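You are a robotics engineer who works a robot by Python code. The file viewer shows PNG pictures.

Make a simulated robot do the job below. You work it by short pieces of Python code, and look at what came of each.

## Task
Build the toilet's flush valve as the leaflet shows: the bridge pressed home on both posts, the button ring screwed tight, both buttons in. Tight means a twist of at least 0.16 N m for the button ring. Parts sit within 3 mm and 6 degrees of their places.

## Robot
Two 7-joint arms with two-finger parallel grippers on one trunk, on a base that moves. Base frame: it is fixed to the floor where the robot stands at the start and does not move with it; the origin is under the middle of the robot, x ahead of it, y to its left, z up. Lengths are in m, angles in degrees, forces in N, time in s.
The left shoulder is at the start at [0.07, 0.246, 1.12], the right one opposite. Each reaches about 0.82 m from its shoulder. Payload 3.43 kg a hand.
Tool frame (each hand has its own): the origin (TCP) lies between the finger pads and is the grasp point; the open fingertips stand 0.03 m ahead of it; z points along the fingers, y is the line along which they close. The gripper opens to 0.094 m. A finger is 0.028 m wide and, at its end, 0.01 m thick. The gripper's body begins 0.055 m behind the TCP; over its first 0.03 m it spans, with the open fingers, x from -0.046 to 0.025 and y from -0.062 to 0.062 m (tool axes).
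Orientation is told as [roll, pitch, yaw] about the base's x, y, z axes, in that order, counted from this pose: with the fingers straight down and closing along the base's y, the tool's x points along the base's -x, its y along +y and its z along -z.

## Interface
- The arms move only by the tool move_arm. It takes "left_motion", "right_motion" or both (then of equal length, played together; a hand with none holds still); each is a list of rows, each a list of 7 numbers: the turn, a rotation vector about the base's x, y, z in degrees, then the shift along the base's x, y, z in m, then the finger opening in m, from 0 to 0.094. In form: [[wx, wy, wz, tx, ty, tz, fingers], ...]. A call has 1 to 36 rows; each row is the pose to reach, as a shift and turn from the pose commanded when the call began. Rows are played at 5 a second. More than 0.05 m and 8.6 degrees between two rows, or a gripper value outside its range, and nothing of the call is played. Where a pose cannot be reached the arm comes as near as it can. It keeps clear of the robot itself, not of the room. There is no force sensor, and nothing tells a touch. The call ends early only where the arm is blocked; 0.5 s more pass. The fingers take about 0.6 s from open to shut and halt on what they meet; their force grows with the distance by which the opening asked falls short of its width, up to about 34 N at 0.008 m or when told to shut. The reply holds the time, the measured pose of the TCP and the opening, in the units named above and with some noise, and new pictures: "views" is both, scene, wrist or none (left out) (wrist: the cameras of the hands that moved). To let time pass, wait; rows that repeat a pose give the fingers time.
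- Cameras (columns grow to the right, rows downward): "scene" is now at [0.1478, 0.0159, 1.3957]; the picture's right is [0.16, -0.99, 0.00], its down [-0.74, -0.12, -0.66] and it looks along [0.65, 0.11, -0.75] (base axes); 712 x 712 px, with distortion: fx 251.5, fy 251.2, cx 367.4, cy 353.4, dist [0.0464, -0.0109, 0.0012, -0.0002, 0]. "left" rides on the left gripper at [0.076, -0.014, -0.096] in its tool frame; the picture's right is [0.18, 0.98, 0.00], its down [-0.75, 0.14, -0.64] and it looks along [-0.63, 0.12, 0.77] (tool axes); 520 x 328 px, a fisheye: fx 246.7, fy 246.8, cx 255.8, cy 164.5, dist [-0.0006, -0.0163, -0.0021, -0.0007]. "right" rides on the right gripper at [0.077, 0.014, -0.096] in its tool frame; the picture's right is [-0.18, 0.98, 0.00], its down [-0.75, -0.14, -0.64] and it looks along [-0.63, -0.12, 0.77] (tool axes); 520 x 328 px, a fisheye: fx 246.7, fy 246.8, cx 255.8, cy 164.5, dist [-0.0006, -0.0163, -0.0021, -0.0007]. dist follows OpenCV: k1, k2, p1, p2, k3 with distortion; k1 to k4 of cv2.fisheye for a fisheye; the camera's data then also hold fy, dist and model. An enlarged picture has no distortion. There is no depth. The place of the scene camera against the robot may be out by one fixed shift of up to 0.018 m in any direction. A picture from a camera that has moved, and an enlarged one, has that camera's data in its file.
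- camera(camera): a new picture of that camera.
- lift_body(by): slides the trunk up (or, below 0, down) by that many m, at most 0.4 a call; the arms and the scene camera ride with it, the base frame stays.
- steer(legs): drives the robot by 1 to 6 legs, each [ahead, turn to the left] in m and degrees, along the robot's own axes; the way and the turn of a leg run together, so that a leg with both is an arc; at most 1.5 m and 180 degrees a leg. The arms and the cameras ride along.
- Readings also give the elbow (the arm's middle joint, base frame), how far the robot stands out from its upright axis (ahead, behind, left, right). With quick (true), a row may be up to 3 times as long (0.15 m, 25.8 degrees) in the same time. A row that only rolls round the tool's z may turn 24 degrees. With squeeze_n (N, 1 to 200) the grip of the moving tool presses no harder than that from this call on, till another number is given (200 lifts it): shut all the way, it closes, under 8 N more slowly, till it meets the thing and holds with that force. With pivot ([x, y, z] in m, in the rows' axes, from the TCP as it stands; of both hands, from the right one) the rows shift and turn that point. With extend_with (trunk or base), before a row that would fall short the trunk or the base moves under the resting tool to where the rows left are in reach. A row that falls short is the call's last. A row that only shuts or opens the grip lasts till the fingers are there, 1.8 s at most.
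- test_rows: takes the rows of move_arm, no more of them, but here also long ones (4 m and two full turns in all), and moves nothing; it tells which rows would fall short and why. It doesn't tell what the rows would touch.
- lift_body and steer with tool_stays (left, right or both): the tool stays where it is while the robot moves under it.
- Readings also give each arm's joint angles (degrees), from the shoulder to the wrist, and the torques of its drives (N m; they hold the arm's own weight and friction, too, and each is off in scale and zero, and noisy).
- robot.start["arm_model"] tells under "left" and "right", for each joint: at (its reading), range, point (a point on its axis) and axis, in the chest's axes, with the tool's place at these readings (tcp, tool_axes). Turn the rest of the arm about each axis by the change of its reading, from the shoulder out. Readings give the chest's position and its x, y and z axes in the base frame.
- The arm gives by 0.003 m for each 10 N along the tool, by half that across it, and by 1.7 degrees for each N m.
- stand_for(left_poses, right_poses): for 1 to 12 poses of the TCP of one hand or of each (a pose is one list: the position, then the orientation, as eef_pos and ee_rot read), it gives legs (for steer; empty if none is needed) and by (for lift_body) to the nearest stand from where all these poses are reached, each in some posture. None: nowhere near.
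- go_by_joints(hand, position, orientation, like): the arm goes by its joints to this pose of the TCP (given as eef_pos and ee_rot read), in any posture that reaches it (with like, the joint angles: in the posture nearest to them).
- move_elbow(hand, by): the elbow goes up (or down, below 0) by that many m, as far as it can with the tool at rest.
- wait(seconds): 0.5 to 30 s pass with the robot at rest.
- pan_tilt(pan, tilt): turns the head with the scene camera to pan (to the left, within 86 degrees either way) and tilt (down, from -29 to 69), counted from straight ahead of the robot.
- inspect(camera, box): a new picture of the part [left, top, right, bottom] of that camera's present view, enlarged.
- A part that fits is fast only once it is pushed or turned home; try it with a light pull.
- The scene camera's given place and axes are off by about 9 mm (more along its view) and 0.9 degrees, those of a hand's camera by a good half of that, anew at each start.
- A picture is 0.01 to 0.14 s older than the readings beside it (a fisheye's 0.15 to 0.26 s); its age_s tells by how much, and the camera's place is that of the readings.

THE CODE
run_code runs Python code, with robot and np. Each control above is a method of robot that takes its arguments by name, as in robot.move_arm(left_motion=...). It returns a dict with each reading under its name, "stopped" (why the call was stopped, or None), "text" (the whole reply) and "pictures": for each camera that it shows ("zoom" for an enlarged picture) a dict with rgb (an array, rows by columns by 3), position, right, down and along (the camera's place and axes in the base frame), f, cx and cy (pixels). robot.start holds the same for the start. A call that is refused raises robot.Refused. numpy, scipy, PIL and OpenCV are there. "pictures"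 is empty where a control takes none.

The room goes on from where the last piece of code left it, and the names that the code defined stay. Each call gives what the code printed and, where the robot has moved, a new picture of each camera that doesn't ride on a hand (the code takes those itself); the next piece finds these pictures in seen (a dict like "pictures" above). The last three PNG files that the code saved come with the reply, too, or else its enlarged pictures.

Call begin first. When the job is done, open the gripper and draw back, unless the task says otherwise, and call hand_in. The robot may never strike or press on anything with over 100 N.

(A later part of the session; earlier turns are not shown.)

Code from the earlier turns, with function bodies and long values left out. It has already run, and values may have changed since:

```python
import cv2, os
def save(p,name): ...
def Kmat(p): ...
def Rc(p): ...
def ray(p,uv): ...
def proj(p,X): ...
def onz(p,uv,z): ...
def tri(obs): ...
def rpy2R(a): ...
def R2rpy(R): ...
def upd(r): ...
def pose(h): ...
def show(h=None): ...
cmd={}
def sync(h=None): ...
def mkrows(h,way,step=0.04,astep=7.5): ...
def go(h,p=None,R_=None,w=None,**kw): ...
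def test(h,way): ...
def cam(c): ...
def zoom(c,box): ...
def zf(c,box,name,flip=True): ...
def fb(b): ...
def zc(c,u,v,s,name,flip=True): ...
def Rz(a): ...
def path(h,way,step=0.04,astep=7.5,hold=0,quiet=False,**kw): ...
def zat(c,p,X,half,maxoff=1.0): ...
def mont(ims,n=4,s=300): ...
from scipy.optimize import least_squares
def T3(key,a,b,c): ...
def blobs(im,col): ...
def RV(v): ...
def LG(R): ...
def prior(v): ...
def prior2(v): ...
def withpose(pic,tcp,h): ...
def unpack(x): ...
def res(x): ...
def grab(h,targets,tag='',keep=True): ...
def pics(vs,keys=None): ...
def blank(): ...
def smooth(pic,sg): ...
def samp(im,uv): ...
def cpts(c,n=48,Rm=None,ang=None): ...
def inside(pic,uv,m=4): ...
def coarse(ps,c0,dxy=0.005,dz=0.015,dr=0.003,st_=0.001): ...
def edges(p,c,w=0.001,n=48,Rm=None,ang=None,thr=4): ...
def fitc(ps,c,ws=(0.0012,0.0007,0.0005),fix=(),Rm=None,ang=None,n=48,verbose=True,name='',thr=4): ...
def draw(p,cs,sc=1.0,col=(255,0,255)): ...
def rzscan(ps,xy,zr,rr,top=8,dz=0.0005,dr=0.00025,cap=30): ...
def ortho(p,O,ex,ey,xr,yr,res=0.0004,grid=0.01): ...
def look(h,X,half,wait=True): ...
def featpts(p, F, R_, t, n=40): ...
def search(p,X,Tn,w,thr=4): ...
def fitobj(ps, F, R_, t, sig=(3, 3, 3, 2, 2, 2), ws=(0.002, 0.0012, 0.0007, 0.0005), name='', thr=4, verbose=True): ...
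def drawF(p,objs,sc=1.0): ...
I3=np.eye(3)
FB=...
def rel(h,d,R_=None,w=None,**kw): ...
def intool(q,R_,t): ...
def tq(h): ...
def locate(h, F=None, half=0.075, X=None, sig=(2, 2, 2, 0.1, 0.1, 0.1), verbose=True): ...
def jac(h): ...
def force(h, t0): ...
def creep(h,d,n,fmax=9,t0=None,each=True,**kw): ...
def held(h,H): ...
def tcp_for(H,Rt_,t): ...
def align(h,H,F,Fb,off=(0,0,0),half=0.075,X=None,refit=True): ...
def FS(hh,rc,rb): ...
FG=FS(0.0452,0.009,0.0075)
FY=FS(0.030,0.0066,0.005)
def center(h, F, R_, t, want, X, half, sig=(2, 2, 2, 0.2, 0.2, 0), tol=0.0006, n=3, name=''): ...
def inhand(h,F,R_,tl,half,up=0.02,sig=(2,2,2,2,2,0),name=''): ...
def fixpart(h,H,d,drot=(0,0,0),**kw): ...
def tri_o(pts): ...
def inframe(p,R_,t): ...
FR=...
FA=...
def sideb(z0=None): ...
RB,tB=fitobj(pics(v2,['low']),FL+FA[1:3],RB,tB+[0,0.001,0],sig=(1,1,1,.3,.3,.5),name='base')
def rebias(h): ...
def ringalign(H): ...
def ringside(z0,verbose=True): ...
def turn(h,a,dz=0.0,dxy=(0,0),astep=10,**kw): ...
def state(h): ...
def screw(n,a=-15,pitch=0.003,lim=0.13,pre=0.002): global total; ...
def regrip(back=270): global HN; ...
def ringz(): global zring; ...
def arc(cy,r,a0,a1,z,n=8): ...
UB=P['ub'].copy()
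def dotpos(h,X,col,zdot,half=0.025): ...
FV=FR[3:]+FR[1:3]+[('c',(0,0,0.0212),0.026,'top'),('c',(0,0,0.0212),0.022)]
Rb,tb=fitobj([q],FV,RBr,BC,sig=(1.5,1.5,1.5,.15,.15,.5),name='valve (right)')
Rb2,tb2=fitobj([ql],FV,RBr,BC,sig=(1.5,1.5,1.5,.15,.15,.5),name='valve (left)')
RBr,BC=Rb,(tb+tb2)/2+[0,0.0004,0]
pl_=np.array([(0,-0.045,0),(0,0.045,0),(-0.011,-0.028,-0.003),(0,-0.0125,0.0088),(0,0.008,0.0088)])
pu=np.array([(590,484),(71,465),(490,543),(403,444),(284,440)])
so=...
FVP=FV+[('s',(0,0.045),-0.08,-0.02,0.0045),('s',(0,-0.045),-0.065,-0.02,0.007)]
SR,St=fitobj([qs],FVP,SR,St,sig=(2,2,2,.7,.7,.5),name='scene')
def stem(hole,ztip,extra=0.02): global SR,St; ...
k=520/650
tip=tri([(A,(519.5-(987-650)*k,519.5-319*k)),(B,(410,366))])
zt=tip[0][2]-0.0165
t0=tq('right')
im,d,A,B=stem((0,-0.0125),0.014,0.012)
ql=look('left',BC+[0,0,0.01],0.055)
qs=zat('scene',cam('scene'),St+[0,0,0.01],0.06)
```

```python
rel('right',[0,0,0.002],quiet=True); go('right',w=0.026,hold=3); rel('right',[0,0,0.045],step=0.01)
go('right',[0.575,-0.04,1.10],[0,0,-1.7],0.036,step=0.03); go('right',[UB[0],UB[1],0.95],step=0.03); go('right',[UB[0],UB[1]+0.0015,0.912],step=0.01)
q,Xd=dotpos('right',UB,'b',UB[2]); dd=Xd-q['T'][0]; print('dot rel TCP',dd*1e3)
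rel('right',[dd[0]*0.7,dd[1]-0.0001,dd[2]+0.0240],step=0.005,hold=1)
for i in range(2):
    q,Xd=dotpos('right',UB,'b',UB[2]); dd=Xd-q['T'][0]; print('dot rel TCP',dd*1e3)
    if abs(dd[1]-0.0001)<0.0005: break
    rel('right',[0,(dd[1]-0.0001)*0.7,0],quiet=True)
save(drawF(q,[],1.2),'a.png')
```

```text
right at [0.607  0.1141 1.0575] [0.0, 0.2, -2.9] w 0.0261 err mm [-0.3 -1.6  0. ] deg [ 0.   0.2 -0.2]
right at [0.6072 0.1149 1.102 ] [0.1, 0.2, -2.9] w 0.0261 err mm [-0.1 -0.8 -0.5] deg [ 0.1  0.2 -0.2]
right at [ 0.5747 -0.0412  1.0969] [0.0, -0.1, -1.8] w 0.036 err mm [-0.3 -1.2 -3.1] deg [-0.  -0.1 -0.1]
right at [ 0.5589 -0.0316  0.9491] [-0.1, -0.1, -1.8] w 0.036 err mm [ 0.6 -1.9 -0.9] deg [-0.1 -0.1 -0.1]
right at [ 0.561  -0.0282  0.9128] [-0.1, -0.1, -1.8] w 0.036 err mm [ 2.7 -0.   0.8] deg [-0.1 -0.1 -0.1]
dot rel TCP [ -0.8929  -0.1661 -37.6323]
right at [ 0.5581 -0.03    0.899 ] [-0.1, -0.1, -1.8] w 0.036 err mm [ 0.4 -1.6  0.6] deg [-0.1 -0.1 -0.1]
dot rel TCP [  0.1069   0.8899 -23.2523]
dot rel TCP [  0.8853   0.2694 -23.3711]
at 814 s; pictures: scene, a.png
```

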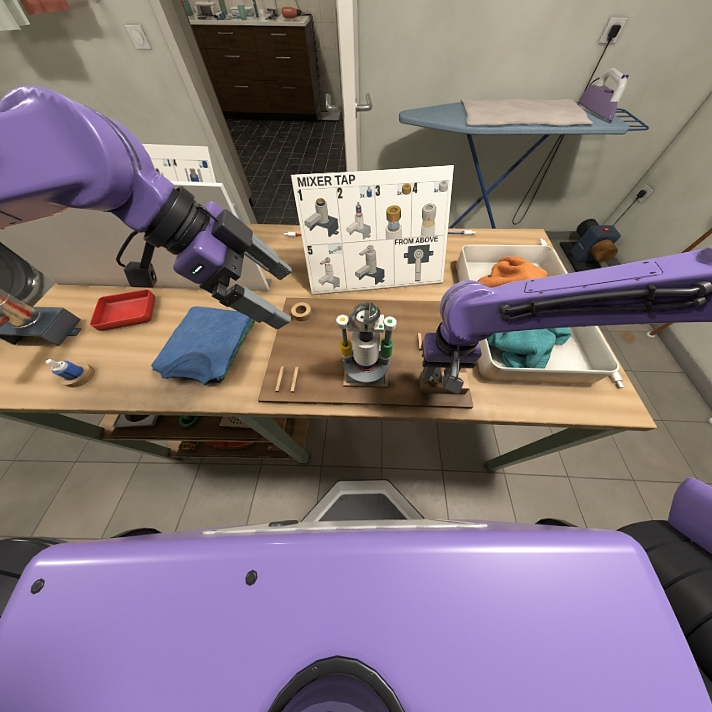

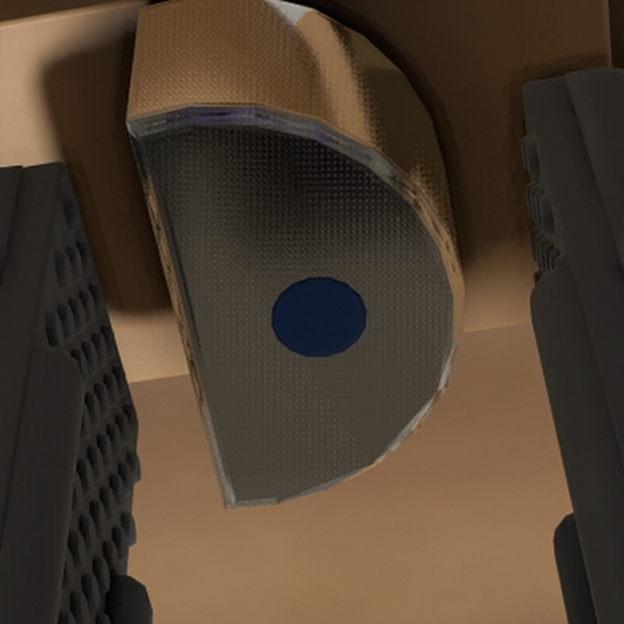

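```python
go('right',w=0.0,squeeze_n=20,hold=3); t0=tq('right')
ok=creep('right',[0,0,0.005],7,fmax=6,t0=t0,each=False); assert ok
rel('right',[0,0,0.02],step=0.01); go('right',[0.57,-0.03,1.135],step=0.03)
HBp=BC+RBr@[0,0.008,0.0088]
go('right',[HBp[0]-0.0008,HBp[1]+0.001,1.135],[0,0,-2.6],step=0.03); go('right',[HBp[0]-0.0008,HBp[1]+0.001,1.108],step=0.006)
FV=FR[3:]+FR[2:3]+[('c',(0,0,0.0212),0.026,'top'),('c',(0,0,0.0212),0.022,'near')]; FVP=FV+[('s',(0,0.045),-0.08,-0.02,0.0045),('s',(0,-0.045),-0.065,-0.02,0.007)]
im,d,A,B=stem((0,0.008),0.0275,0.02); save(im,'a.png')
```

```text
right at [ 0.5573 -0.0291  0.8986] [-0.1, -0.1, -1.8] w 0.0228 err mm [-0.4 -1.2  0.2] deg [-0.1 -0.1 -0.1]
 z 0.9334 err [-1.  -0.7  0.6] F [-0.2 -0.5  1.5]
right at [ 0.5563 -0.0292  0.9531] [-0.2, -0.1, -1.8] w 0.0228 err mm [-1.4 -1.3 -0.3] deg [-0.2 -0.1 -0.1]
right at [ 0.5709 -0.0306  1.133 ] [-0.2, -0.1, -1.8] w 0.0228 err mm [ 0.9 -0.6 -2. ] deg [-0.2 -0.1 -0.1]
right at [0.6081 0.1331 1.135 ] [-0.1, 0.3, -2.2] w 0.0229 err mm [ 0.4 -2.8  0. ] deg [-0.1  0.3  0.4]
right at [0.6069 0.1339 1.1074] [-0.1, 0.3, -2.2] w 0.0229 err mm [-0.8 -2.  -0.6] deg [-0.1  0.3  0.4]
stem d mm [-0.29 -0.35 -0.  ] deg [-0.01  0.02  0.  ] sd [0.17 0.11 0.01 0.29 0.69 0.  ] n 21 in 0.86
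stem tip - hole (valve axes) mm [-0.29 -0.35]
at 827 s; pictures: scene, a.png
```

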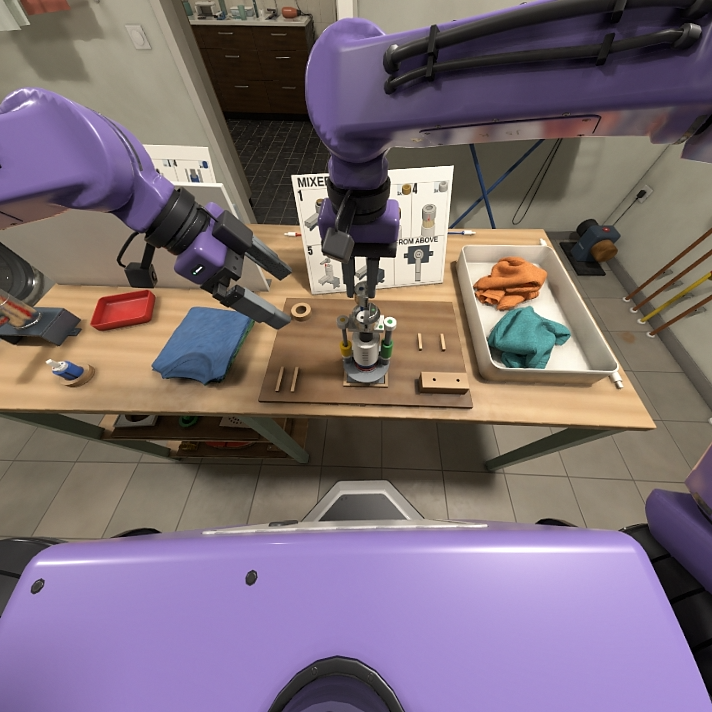

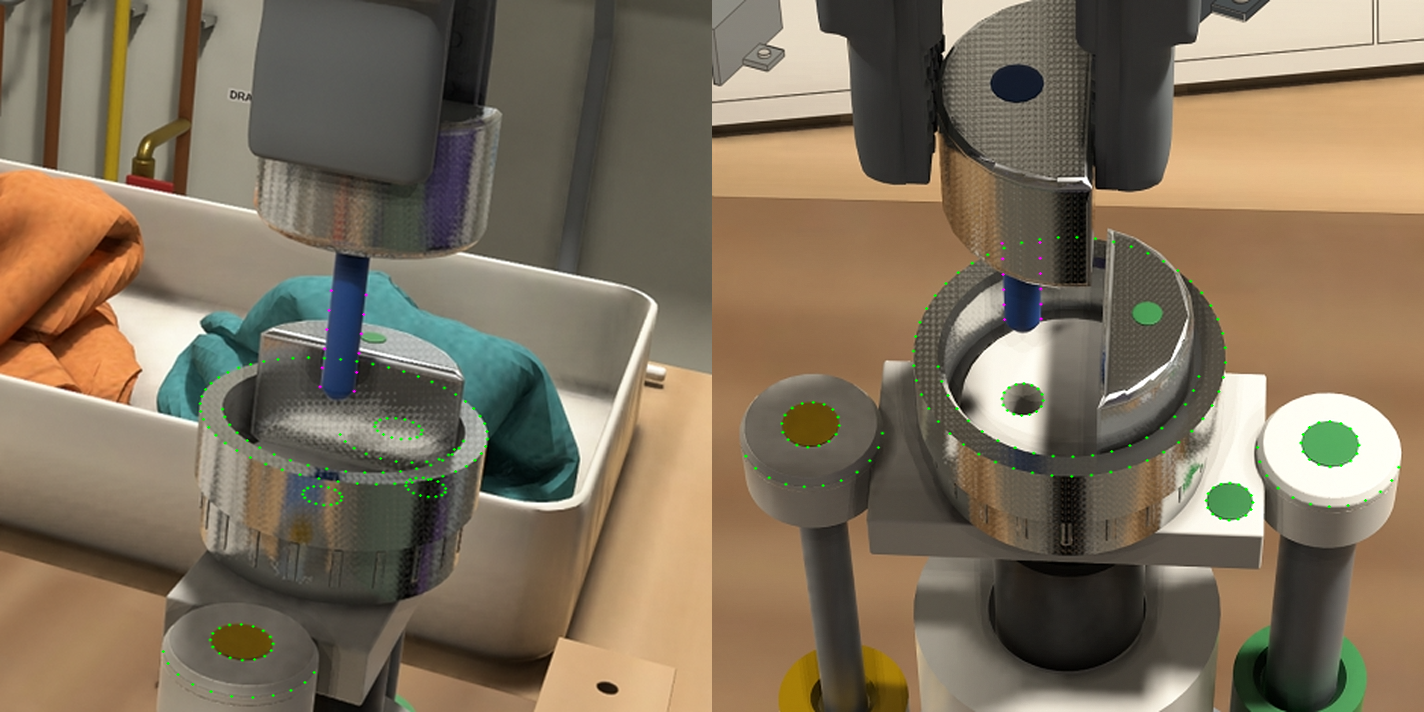

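```python
rel('right',d+[0,0.0001,-0.0145],Rz(-0.3)@cmd['right'][1],step=0.005,quiet=True)
im,d,A,B=stem((0,0.008),0.020,0.012)
if np.linalg.norm(d)>0.0006:
    rel('right',d*0.7,quiet=True); im,d,A,B=stem((0,0.008),0.020,0.012)
t0=tq('right')
ok=creep('right',[0,0,-0.0015],7,fmax=3.5,t0=t0) and creep('right',[0,0,-0.0017],9,fmax=3.5,t0=t0)
ql=look('left',BC+[0,0,0.02],0.055); qs=zat('scene',cam('scene'),St+[0,0,0.01],0.06)
save(np.hstack([drawF(ql,[],712/520)[::-1,::-1],qs['rgb']]),'a.png')
```

```text
stem d mm [0.2  0.27 0.  ] deg [0.01 0.06 0.  ] sd [0.12 0.11 0.01 0.29 0.81 0.  ] n 19 in 1.0
stem tip - hole (valve axes) mm [0.2  0.27]
 z 1.0920 err [ 0.3 -1.   0.5] F [ 0.5  0.5 -1.4]
 z 1.0905 err [ 1.6 -1.1 -0.1] F [ 0.5  0.5 -1.8]
 z 1.0890 err [ 2.  -1.  -1.1] F [ 0.5  0.3 -0.9]
 z 1.0875 err [ 0.8 -1.4 -0.2] F [ 0.2  0.1 -0.3]
 z 1.0860 err [ 0.2 -0.  -0.7] F [ 0.4  0.6 -1.3]
 z 1.0845 err [ 0.1 -1.2 -2.2] F [ 0.5  0.6 -1.2]
 z 1.0830 err [ 0.1 -1.3 -1.3] F [ 0.3  0.3 -0.6]
 z 1.0813 err [ 0.2 -2.1 -0.1] F [ 0.4  0.5 -1.5]
 z 1.0796 err [ 1.5 -1.2 -0.8] F [ 0.5  0.5 -1.3]
 z 1.0779 err [ 0.6 -0.3 -2.1] F [ 0.2  0.1 -0.4]
 z 1.0762 err [ 0.7 -1.9 -0.2] F [ 0.8  0.  -1.3]
 z 1.0745 err [ 0.7 -2.7 -0.8] F [ 0.3  0.4 -1.2]
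 z 1.0728 err [ 0.4 -2.1  1. ] F [ 0.2 -0.6 -1. ]
 z 1.0711 err [ 0.5 -2.5 -2. ] F [-0.9 -0.5  0.1]
 z 1.0694 err [-0.4 -1.3 -0.1] F [ 0.2  0.3 -0.7]
 z 1.0677 err [-0.3 -2.  -0.3] F [ 0.2  0.5 -1.2]
at 838 s; pictures: scene, a.png
```

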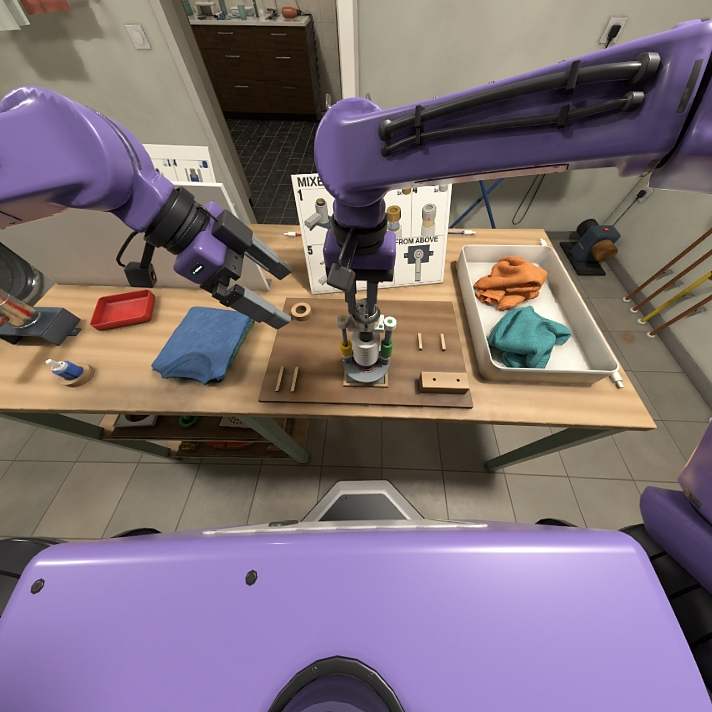

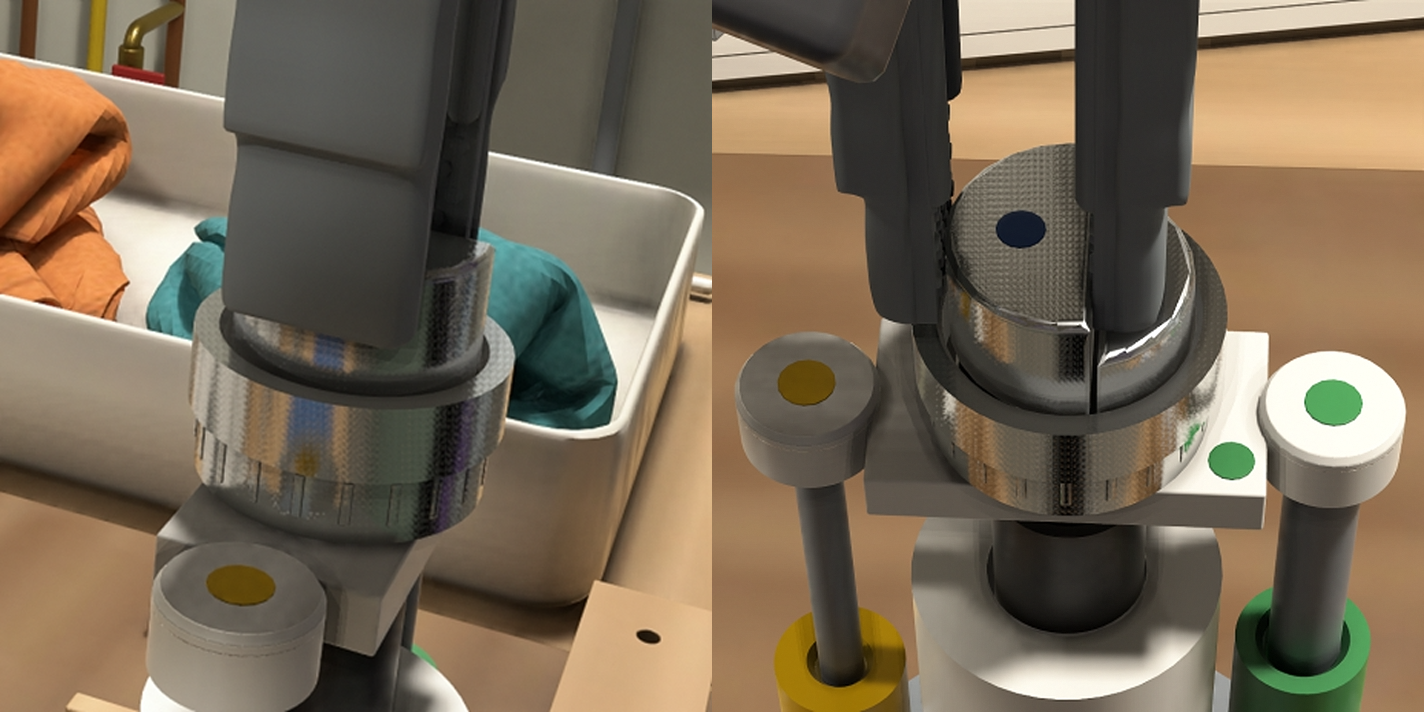

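```python
go('right',w=0.031,hold=3); rel('right',[0,0,0.035],step=0.01)
def buttons():
    ql=look('left',BC+[0,0,0.02],0.055); Rb2,tb2=fitobj([ql],FV[:-3]+FV[-2:],RBr,BC,sig=(1.5,1.5,1.5,.15,.15,.5),verbose=False)
    qs=zat('scene',cam('scene'),St+[0,0,0.01],0.06); R_,t_=fitobj([qs],FVP,SR,St,sig=(2,2,2,.1,.1,.3),ws=(0.003,0.002,0.001,0.0006),verbose=False)
    A,B=inframe(ql,Rb2,tb2),inframe(qs,R_,t_); out=[]
    for c0 in([0,0.008,0.0335,0.004],[0,-0.0125,0.0335,0.0025]):
        c=coarse([A,B],np.array(c0),0.001,0.009,0.0,0.0005); out.append(fitc([A,B],c,fix=(3,),n=24,name='dot'))
    return np.hstack([draw(A,out,712/520)[::-1,::-1],draw(B,out)])
save(buttons(),'a.png')
```

```text
right at [0.6078 0.1344 1.0673] [-0.1, 0.3, -2.8] w 0.031 err mm [-0.2 -1.9 -0.4] deg [-0.1  0.3  0.1]
right at [0.6069 0.1349 1.1022] [-0.1, 0.3, -2.8] w 0.031 err mm [-1.1 -1.4 -0.5] deg [-0.1  0.3  0.1]
dot [-0.2  7.7 32.   4. ] views 2 med 0.04 in 1.0
dot [ -0.3 -12.7  32.    2.5] views 2 med 0.06 in 1.0
at 841 s; pictures: scene, a.png
```

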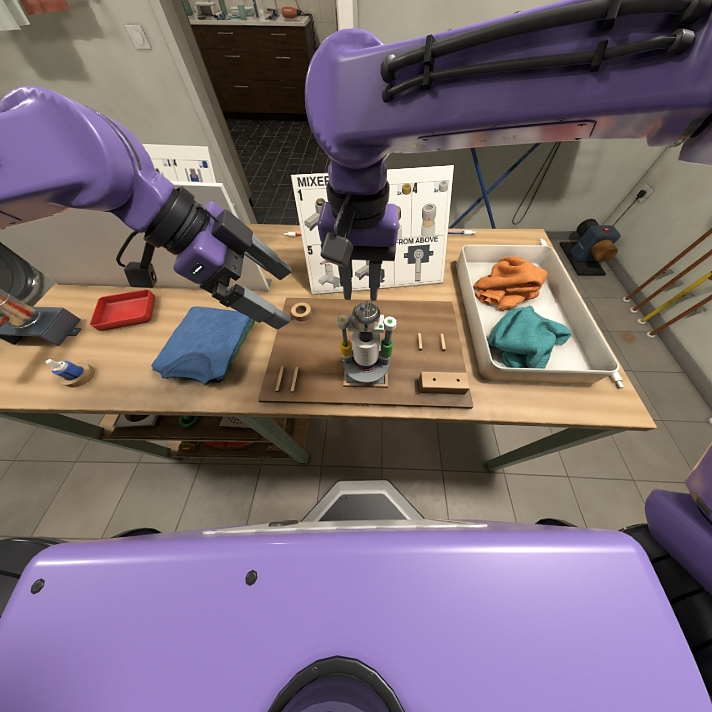

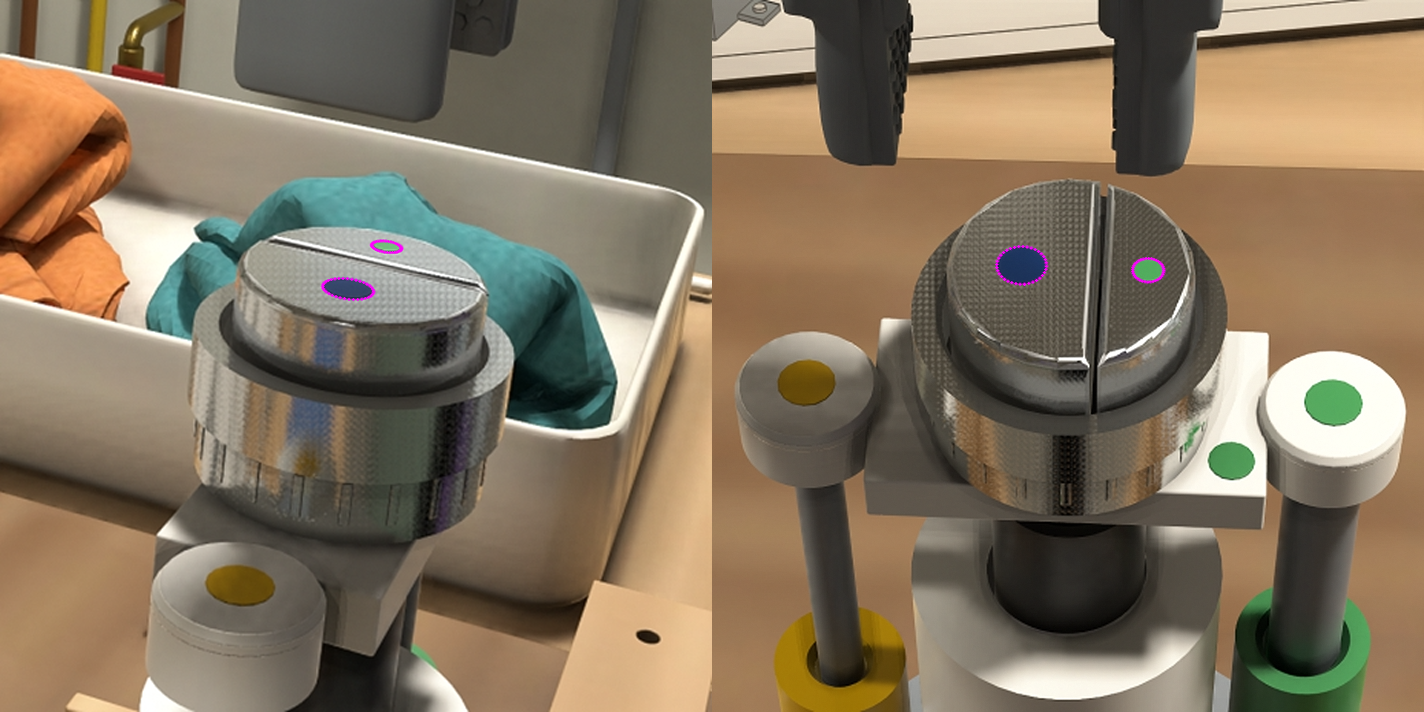

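```python
go('right',[0.585,0.02,1.11],[0,0,0],0.094,quiet=True)
VT={'top':(BC+[0,0,0.01],0.065),'low':(tB+[0,0,0.04],0.085),'block':(np.array([0.557,-0.056,0.85]),0.05)}
v3=[]
for P_,a in [([0.56,-0.04,1.0],[0,0,0]),([0.57,-0.06,0.98],[0,0,50]),([0.56,-0.10,1.02],[0,-25,66])]:
    go('right',P_,a,quiet=True); v3.append(grab('right',VT,keep=False))
go('left',[0.56,0.32,1.02],[0,-28,-68],quiet=True); v3.append(grab('left',VT,keep=False))
for v in v3: v['T']=prior2(v)
for c0 in([0.5566,-0.0836,0.852,0.0035],[0.5583,-0.0297,0.852,0.0035]):
    ps_=pics(v3[:2],['block']); c=coarse(ps_,np.array(c0),0.001,0.005,0.0005,0.0005); fitc(ps_,c,n=24,name='block hole')
ims=[]
for v in v3[2:]:
    p_=pics([v],['low'])[0]; Rb,tb=fitobj([p_],[FB[0],FB[3]]+FA[1:3]+[FB[4],FB[5]],RBr,BC-[0,0,0.153],sig=(1.5,1.5,1.5,.1,.1,.5),name='base'); A=inframe(p_,Rb,tb)
    for nm,F,t_ in [('washer',[('c',(0,0,0.004),0.028,'near')],(0,0,0)),('flange',[('c',(0,0,0.005),0.025,'near')],(0,0,0.004)),('blue',[('c',(0,0,0),0.0235,'near')],(0,0,0.009)),('float',[('c',(0,0,0.0742),0.029,'top'),('c',(0,0,0),0.029,'near')],(0,0,0.028)),
       ('green',FG[:1]+FG[2:],(0,-0.045,0.038)) if v['h']=='right' else ('yellow',FY[:1]+FY[2:],(0,0.045,0.038))]:
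        Ro,to=fitobj([A],F,I3,t_,sig=(.5,.5,1,0,0,0),ws=(0.0012,0.0007,0.0005),verbose=False); print('  ',nm,np.round((to-t_)*1e3,1))
    ims.append(cv2.resize(p_['rgb'][::-1,::-1],None,fx=1.3,fy=1.3,interpolation=cv2.INTER_CUBIC))
save(np.hstack(ims),'a.png')
```

```text
block hole [555.8 -82.8 854.3   3.5] views 2 med 0.05 in 0.91
block hole [557.5 -29.4 853.9   3.5] views 2 med 0.07 in 0.98
base d mm [-1.29  0.11 -0.01] deg [ 0.03 -0.   -0.15] sd [0.1  0.32 0.23 0.08 0.04 0.06] n 126 in 0.82
   washer [ 0.2 -0.   0.2]
   flange [-0.  -0.   0.1]
   blue [0.2 0.1 0.8]
   float [ 0.1  0.7 -0.4]
   green [-0.2  0.4 -0.3]
base d mm [-0.   -0.09  0.71] deg [0.01 0.06 0.17] sd [0.12 0.3  0.23 0.08 0.05 0.1 ] n 113 in 0.77
   washer [-0.2 -0.2  0.2]
   flange [-0.2 -0.2  0.4]
   blue [ 0.5  0.3 -0.5]
   float [ 0.3 -0.4 -0.7]
   yellow [ 0.6  0.  -0.2]
at 851 s; pictures: scene, a.png
```

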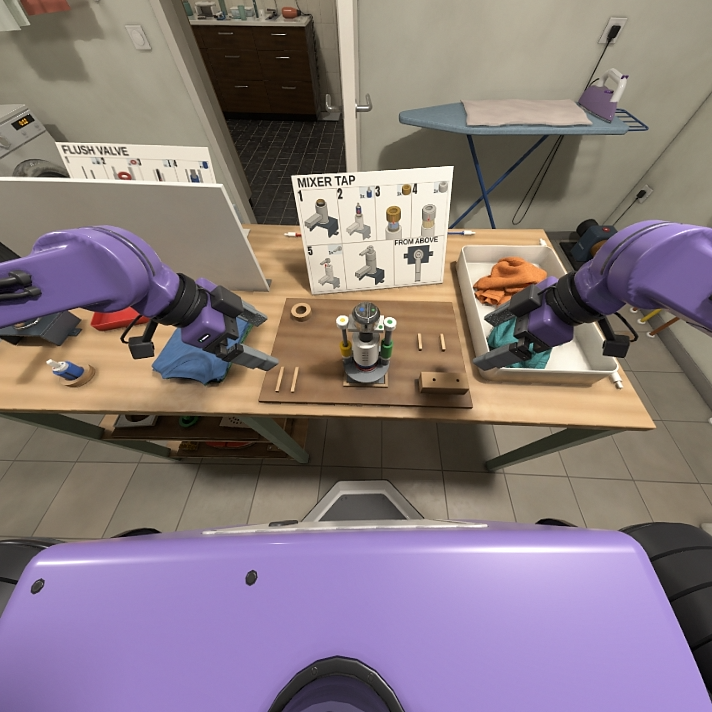

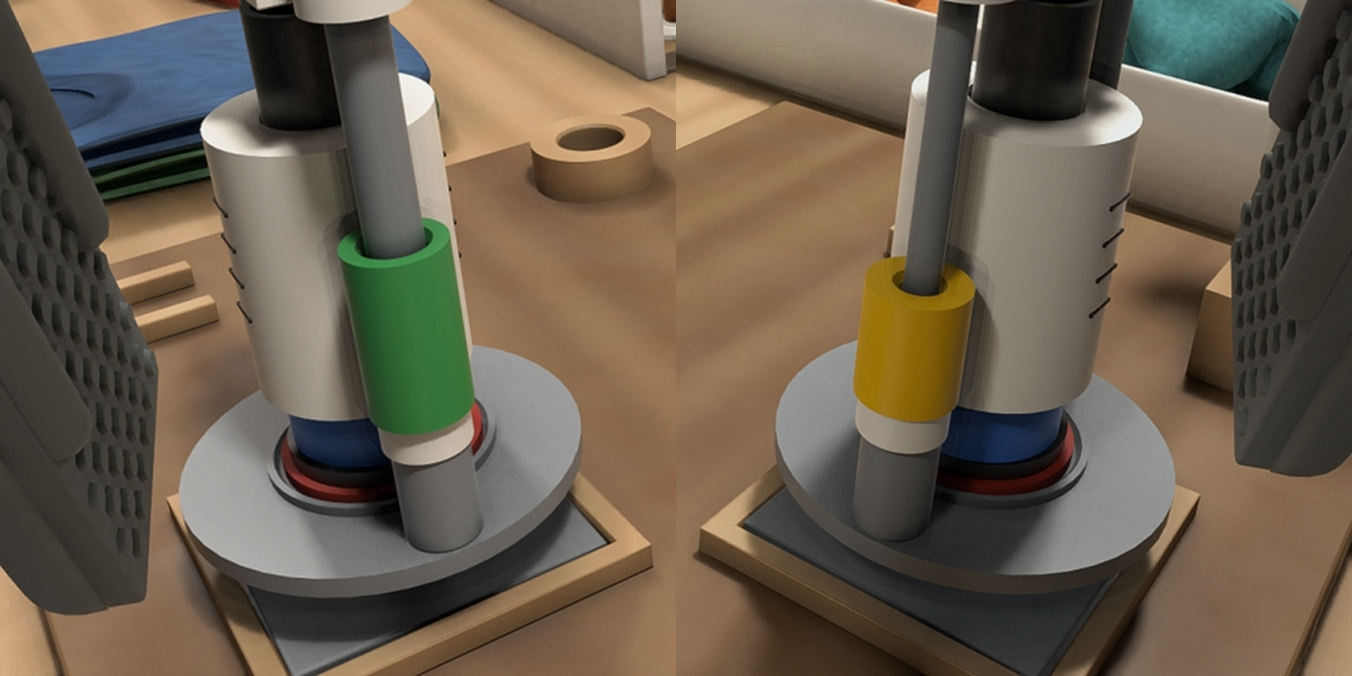

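```python
go('left',[0.585,0.27,1.11],[0,-33,-82],quiet=True)
go('right',[0.58,-0.05,1.12],[0,0,-2.6],0.0,quiet=True,squeeze_n=20)
Xc=BC+RBr@[0,-0.0045,0]
go('right',[Xc[0],Xc[1]+0.0014,1.11],step=0.03); go('right',[Xc[0],Xc[1]+0.0014,1.070],step=0.008); t0=tq('right')
creep('right',[0,0,-0.0015],10,fmax=17,t0=t0)
rel('right',[0,0,0.012],step=0.004); rel('right',[0,0,0.035],step=0.012)
save(buttons(),'a.png')
```

```text
right at [0.6079 0.1215 1.1105] [0.1, 0.1, -2.8] w 0.0 err mm [-0.  -2.3  0.5] deg [ 0.1  0.1 -0.2]
right at [0.608  0.1216 1.0701] [0.2, 0.1, -2.8] w 0.0 err mm [ 0.1 -2.2  0.1] deg [ 0.2  0.1 -0.2]
 z 1.0685 err [-0.2 -2.8 -1.1] F [-0.1 -0.1 -0.1]
 z 1.0670 err [ 1.3 -2.6  0.5] F [-0.1 -0.   0.2]
 z 1.0655 err [ 0.5 -2.2  1.1] F [-0.9 -0.8  1.7]
 z 1.0640 err [-0.  -1.5  1.2] F [ 0.8  0.3 -2.3]
 z 1.0625 err [-0.1 -1.5  2.7] F [-0.1  0.6 -5.4]
 z 1.0610 err [-0.1 -1.5  4.2] F [-0.1  1.1 -7.5]
 z 1.0595 err [-0.2 -1.5  5.7] F [ -0.1   1.5 -11.9]
 z 1.0580 err [-0.2 -1.5  7.1] F [ -0.4   2.1 -15.8]
 z 1.0565 err [-0.2 -1.5  8.6] F [ -0.3   2.3 -17.8]
 contact
right at [0.6068 0.1211 1.0682] [0.0, 0.0, -2.8] w 0.0 err mm [-1.1 -2.7 -0.3] deg [ 0.   0.  -0.2]
right at [0.6079 0.1215 1.1026] [0.0, 0.0, -2.8] w 0.0 err mm [-0.  -2.3 -0.9] deg [ 0.   0.  -0.2]
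dot [-0.2  7.7 32.   4. ] views 2 med 0.02 in 1.0
dot [ -0.3 -12.8  32.    2.5] views 2 med 0.07 in 1.0
at 866 s; pictures: scene, a.png
```

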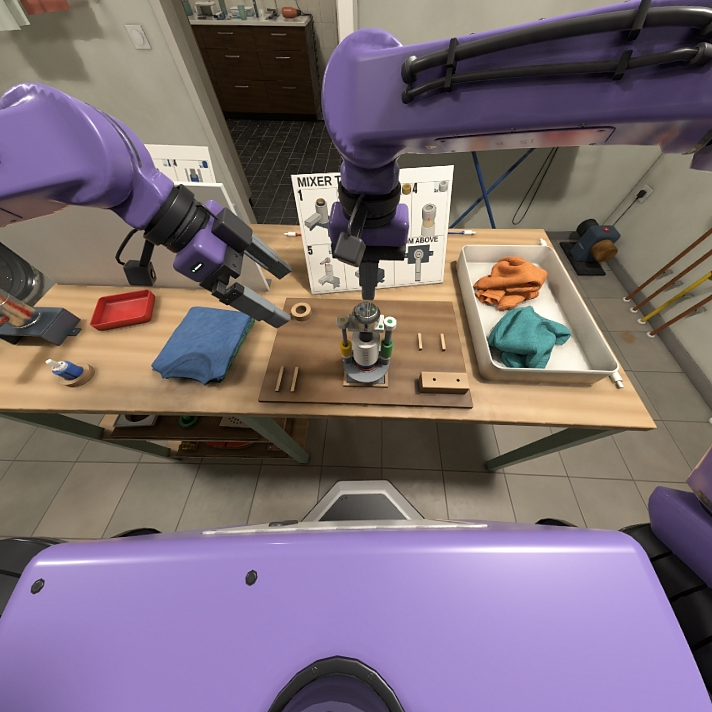

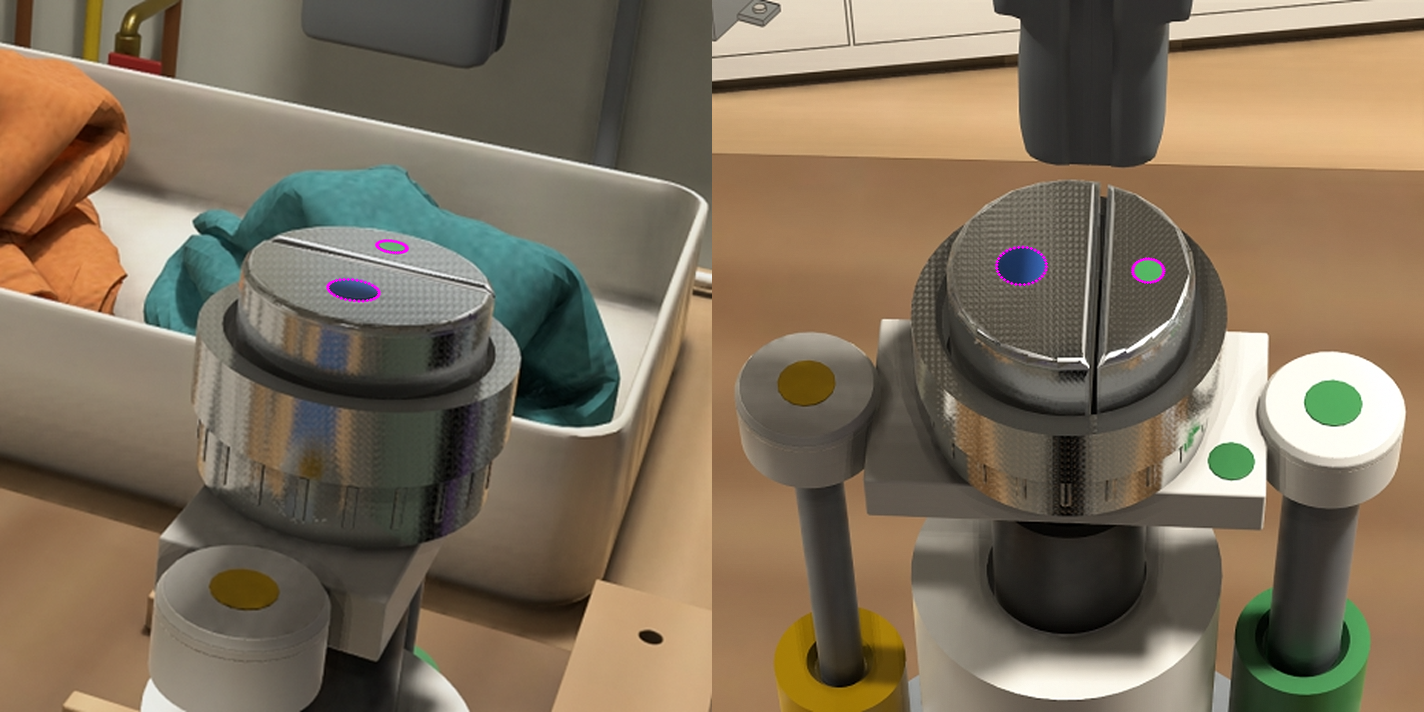

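```python
rel('right',[0,0,0.03],w=0.094,quiet=True)
go('right',[0.60,-0.16,1.15],[0,0,0],0.094); go('left',[0.60,0.43,1.15],[0,0,0],0.094)
upd(robot.wait(seconds=2))
save(zoom('scene',[280,275,460,415]),'a.png'); show()
```

```text
right at [ 0.6011 -0.1578  1.1506] [0.1, 0.3, -0.1] w 0.0935 err mm [1.1 2.2 0.6] deg [ 0.1  0.3 -0.1]
left at [0.5999 0.4314 1.15  ] [0.1, -0.3, 0.1] w 0.0941 err mm [-0.1  1.4  0. ] deg [ 0.1 -0.3  0.1]
left [0.5998, 0.431, 1.1501] [0.2, -0.3, 0.0] 0.0941 J [156.8, 54.2, 45.0, 104.9, -14.8, -117.8, 76.4]
right [0.6013, -0.1578, 1.1508] [0.0, 0.3, -0.2] 0.0935 J [156.0, 59.0, 47.5, 106.0, -13.9, -123.7, 81.6]
at 874 s; pictures: scene, a.png
```

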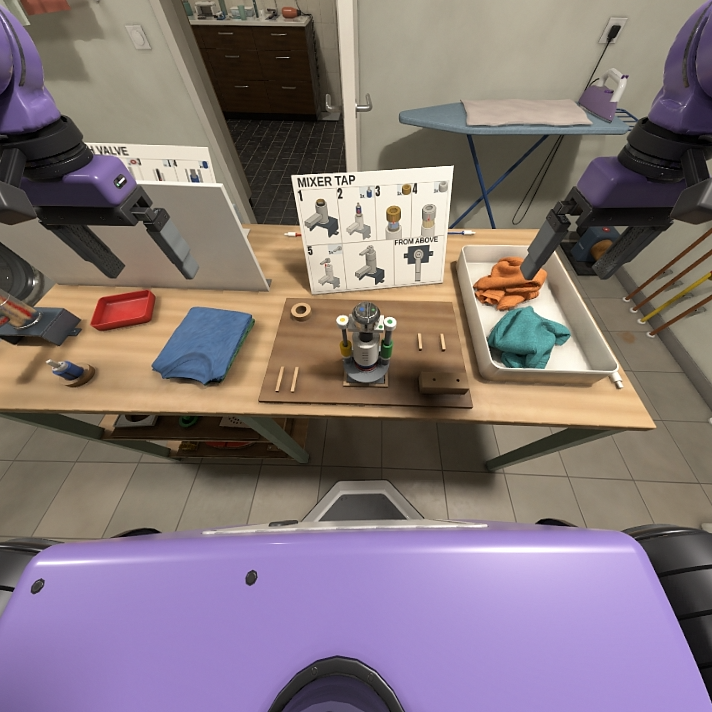

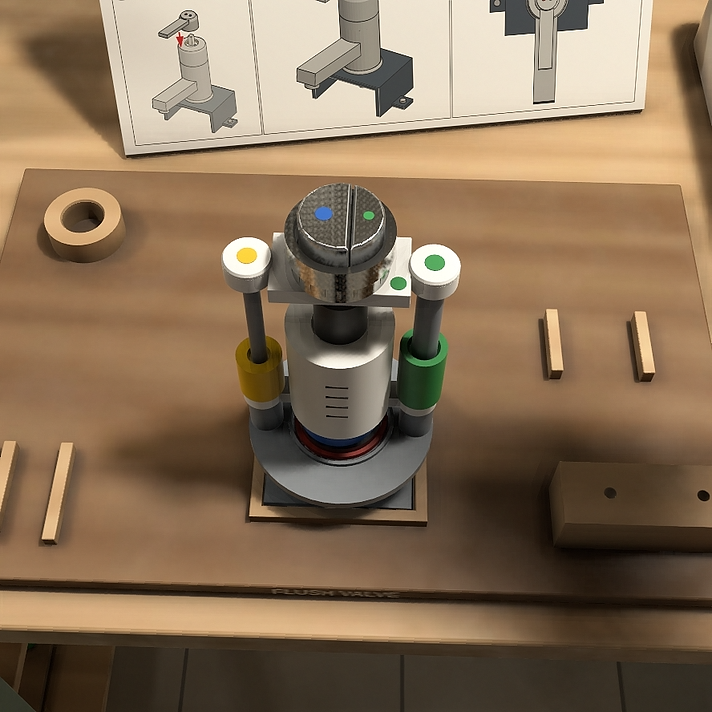

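Request:
hand_in()

```text
Handed in.
```

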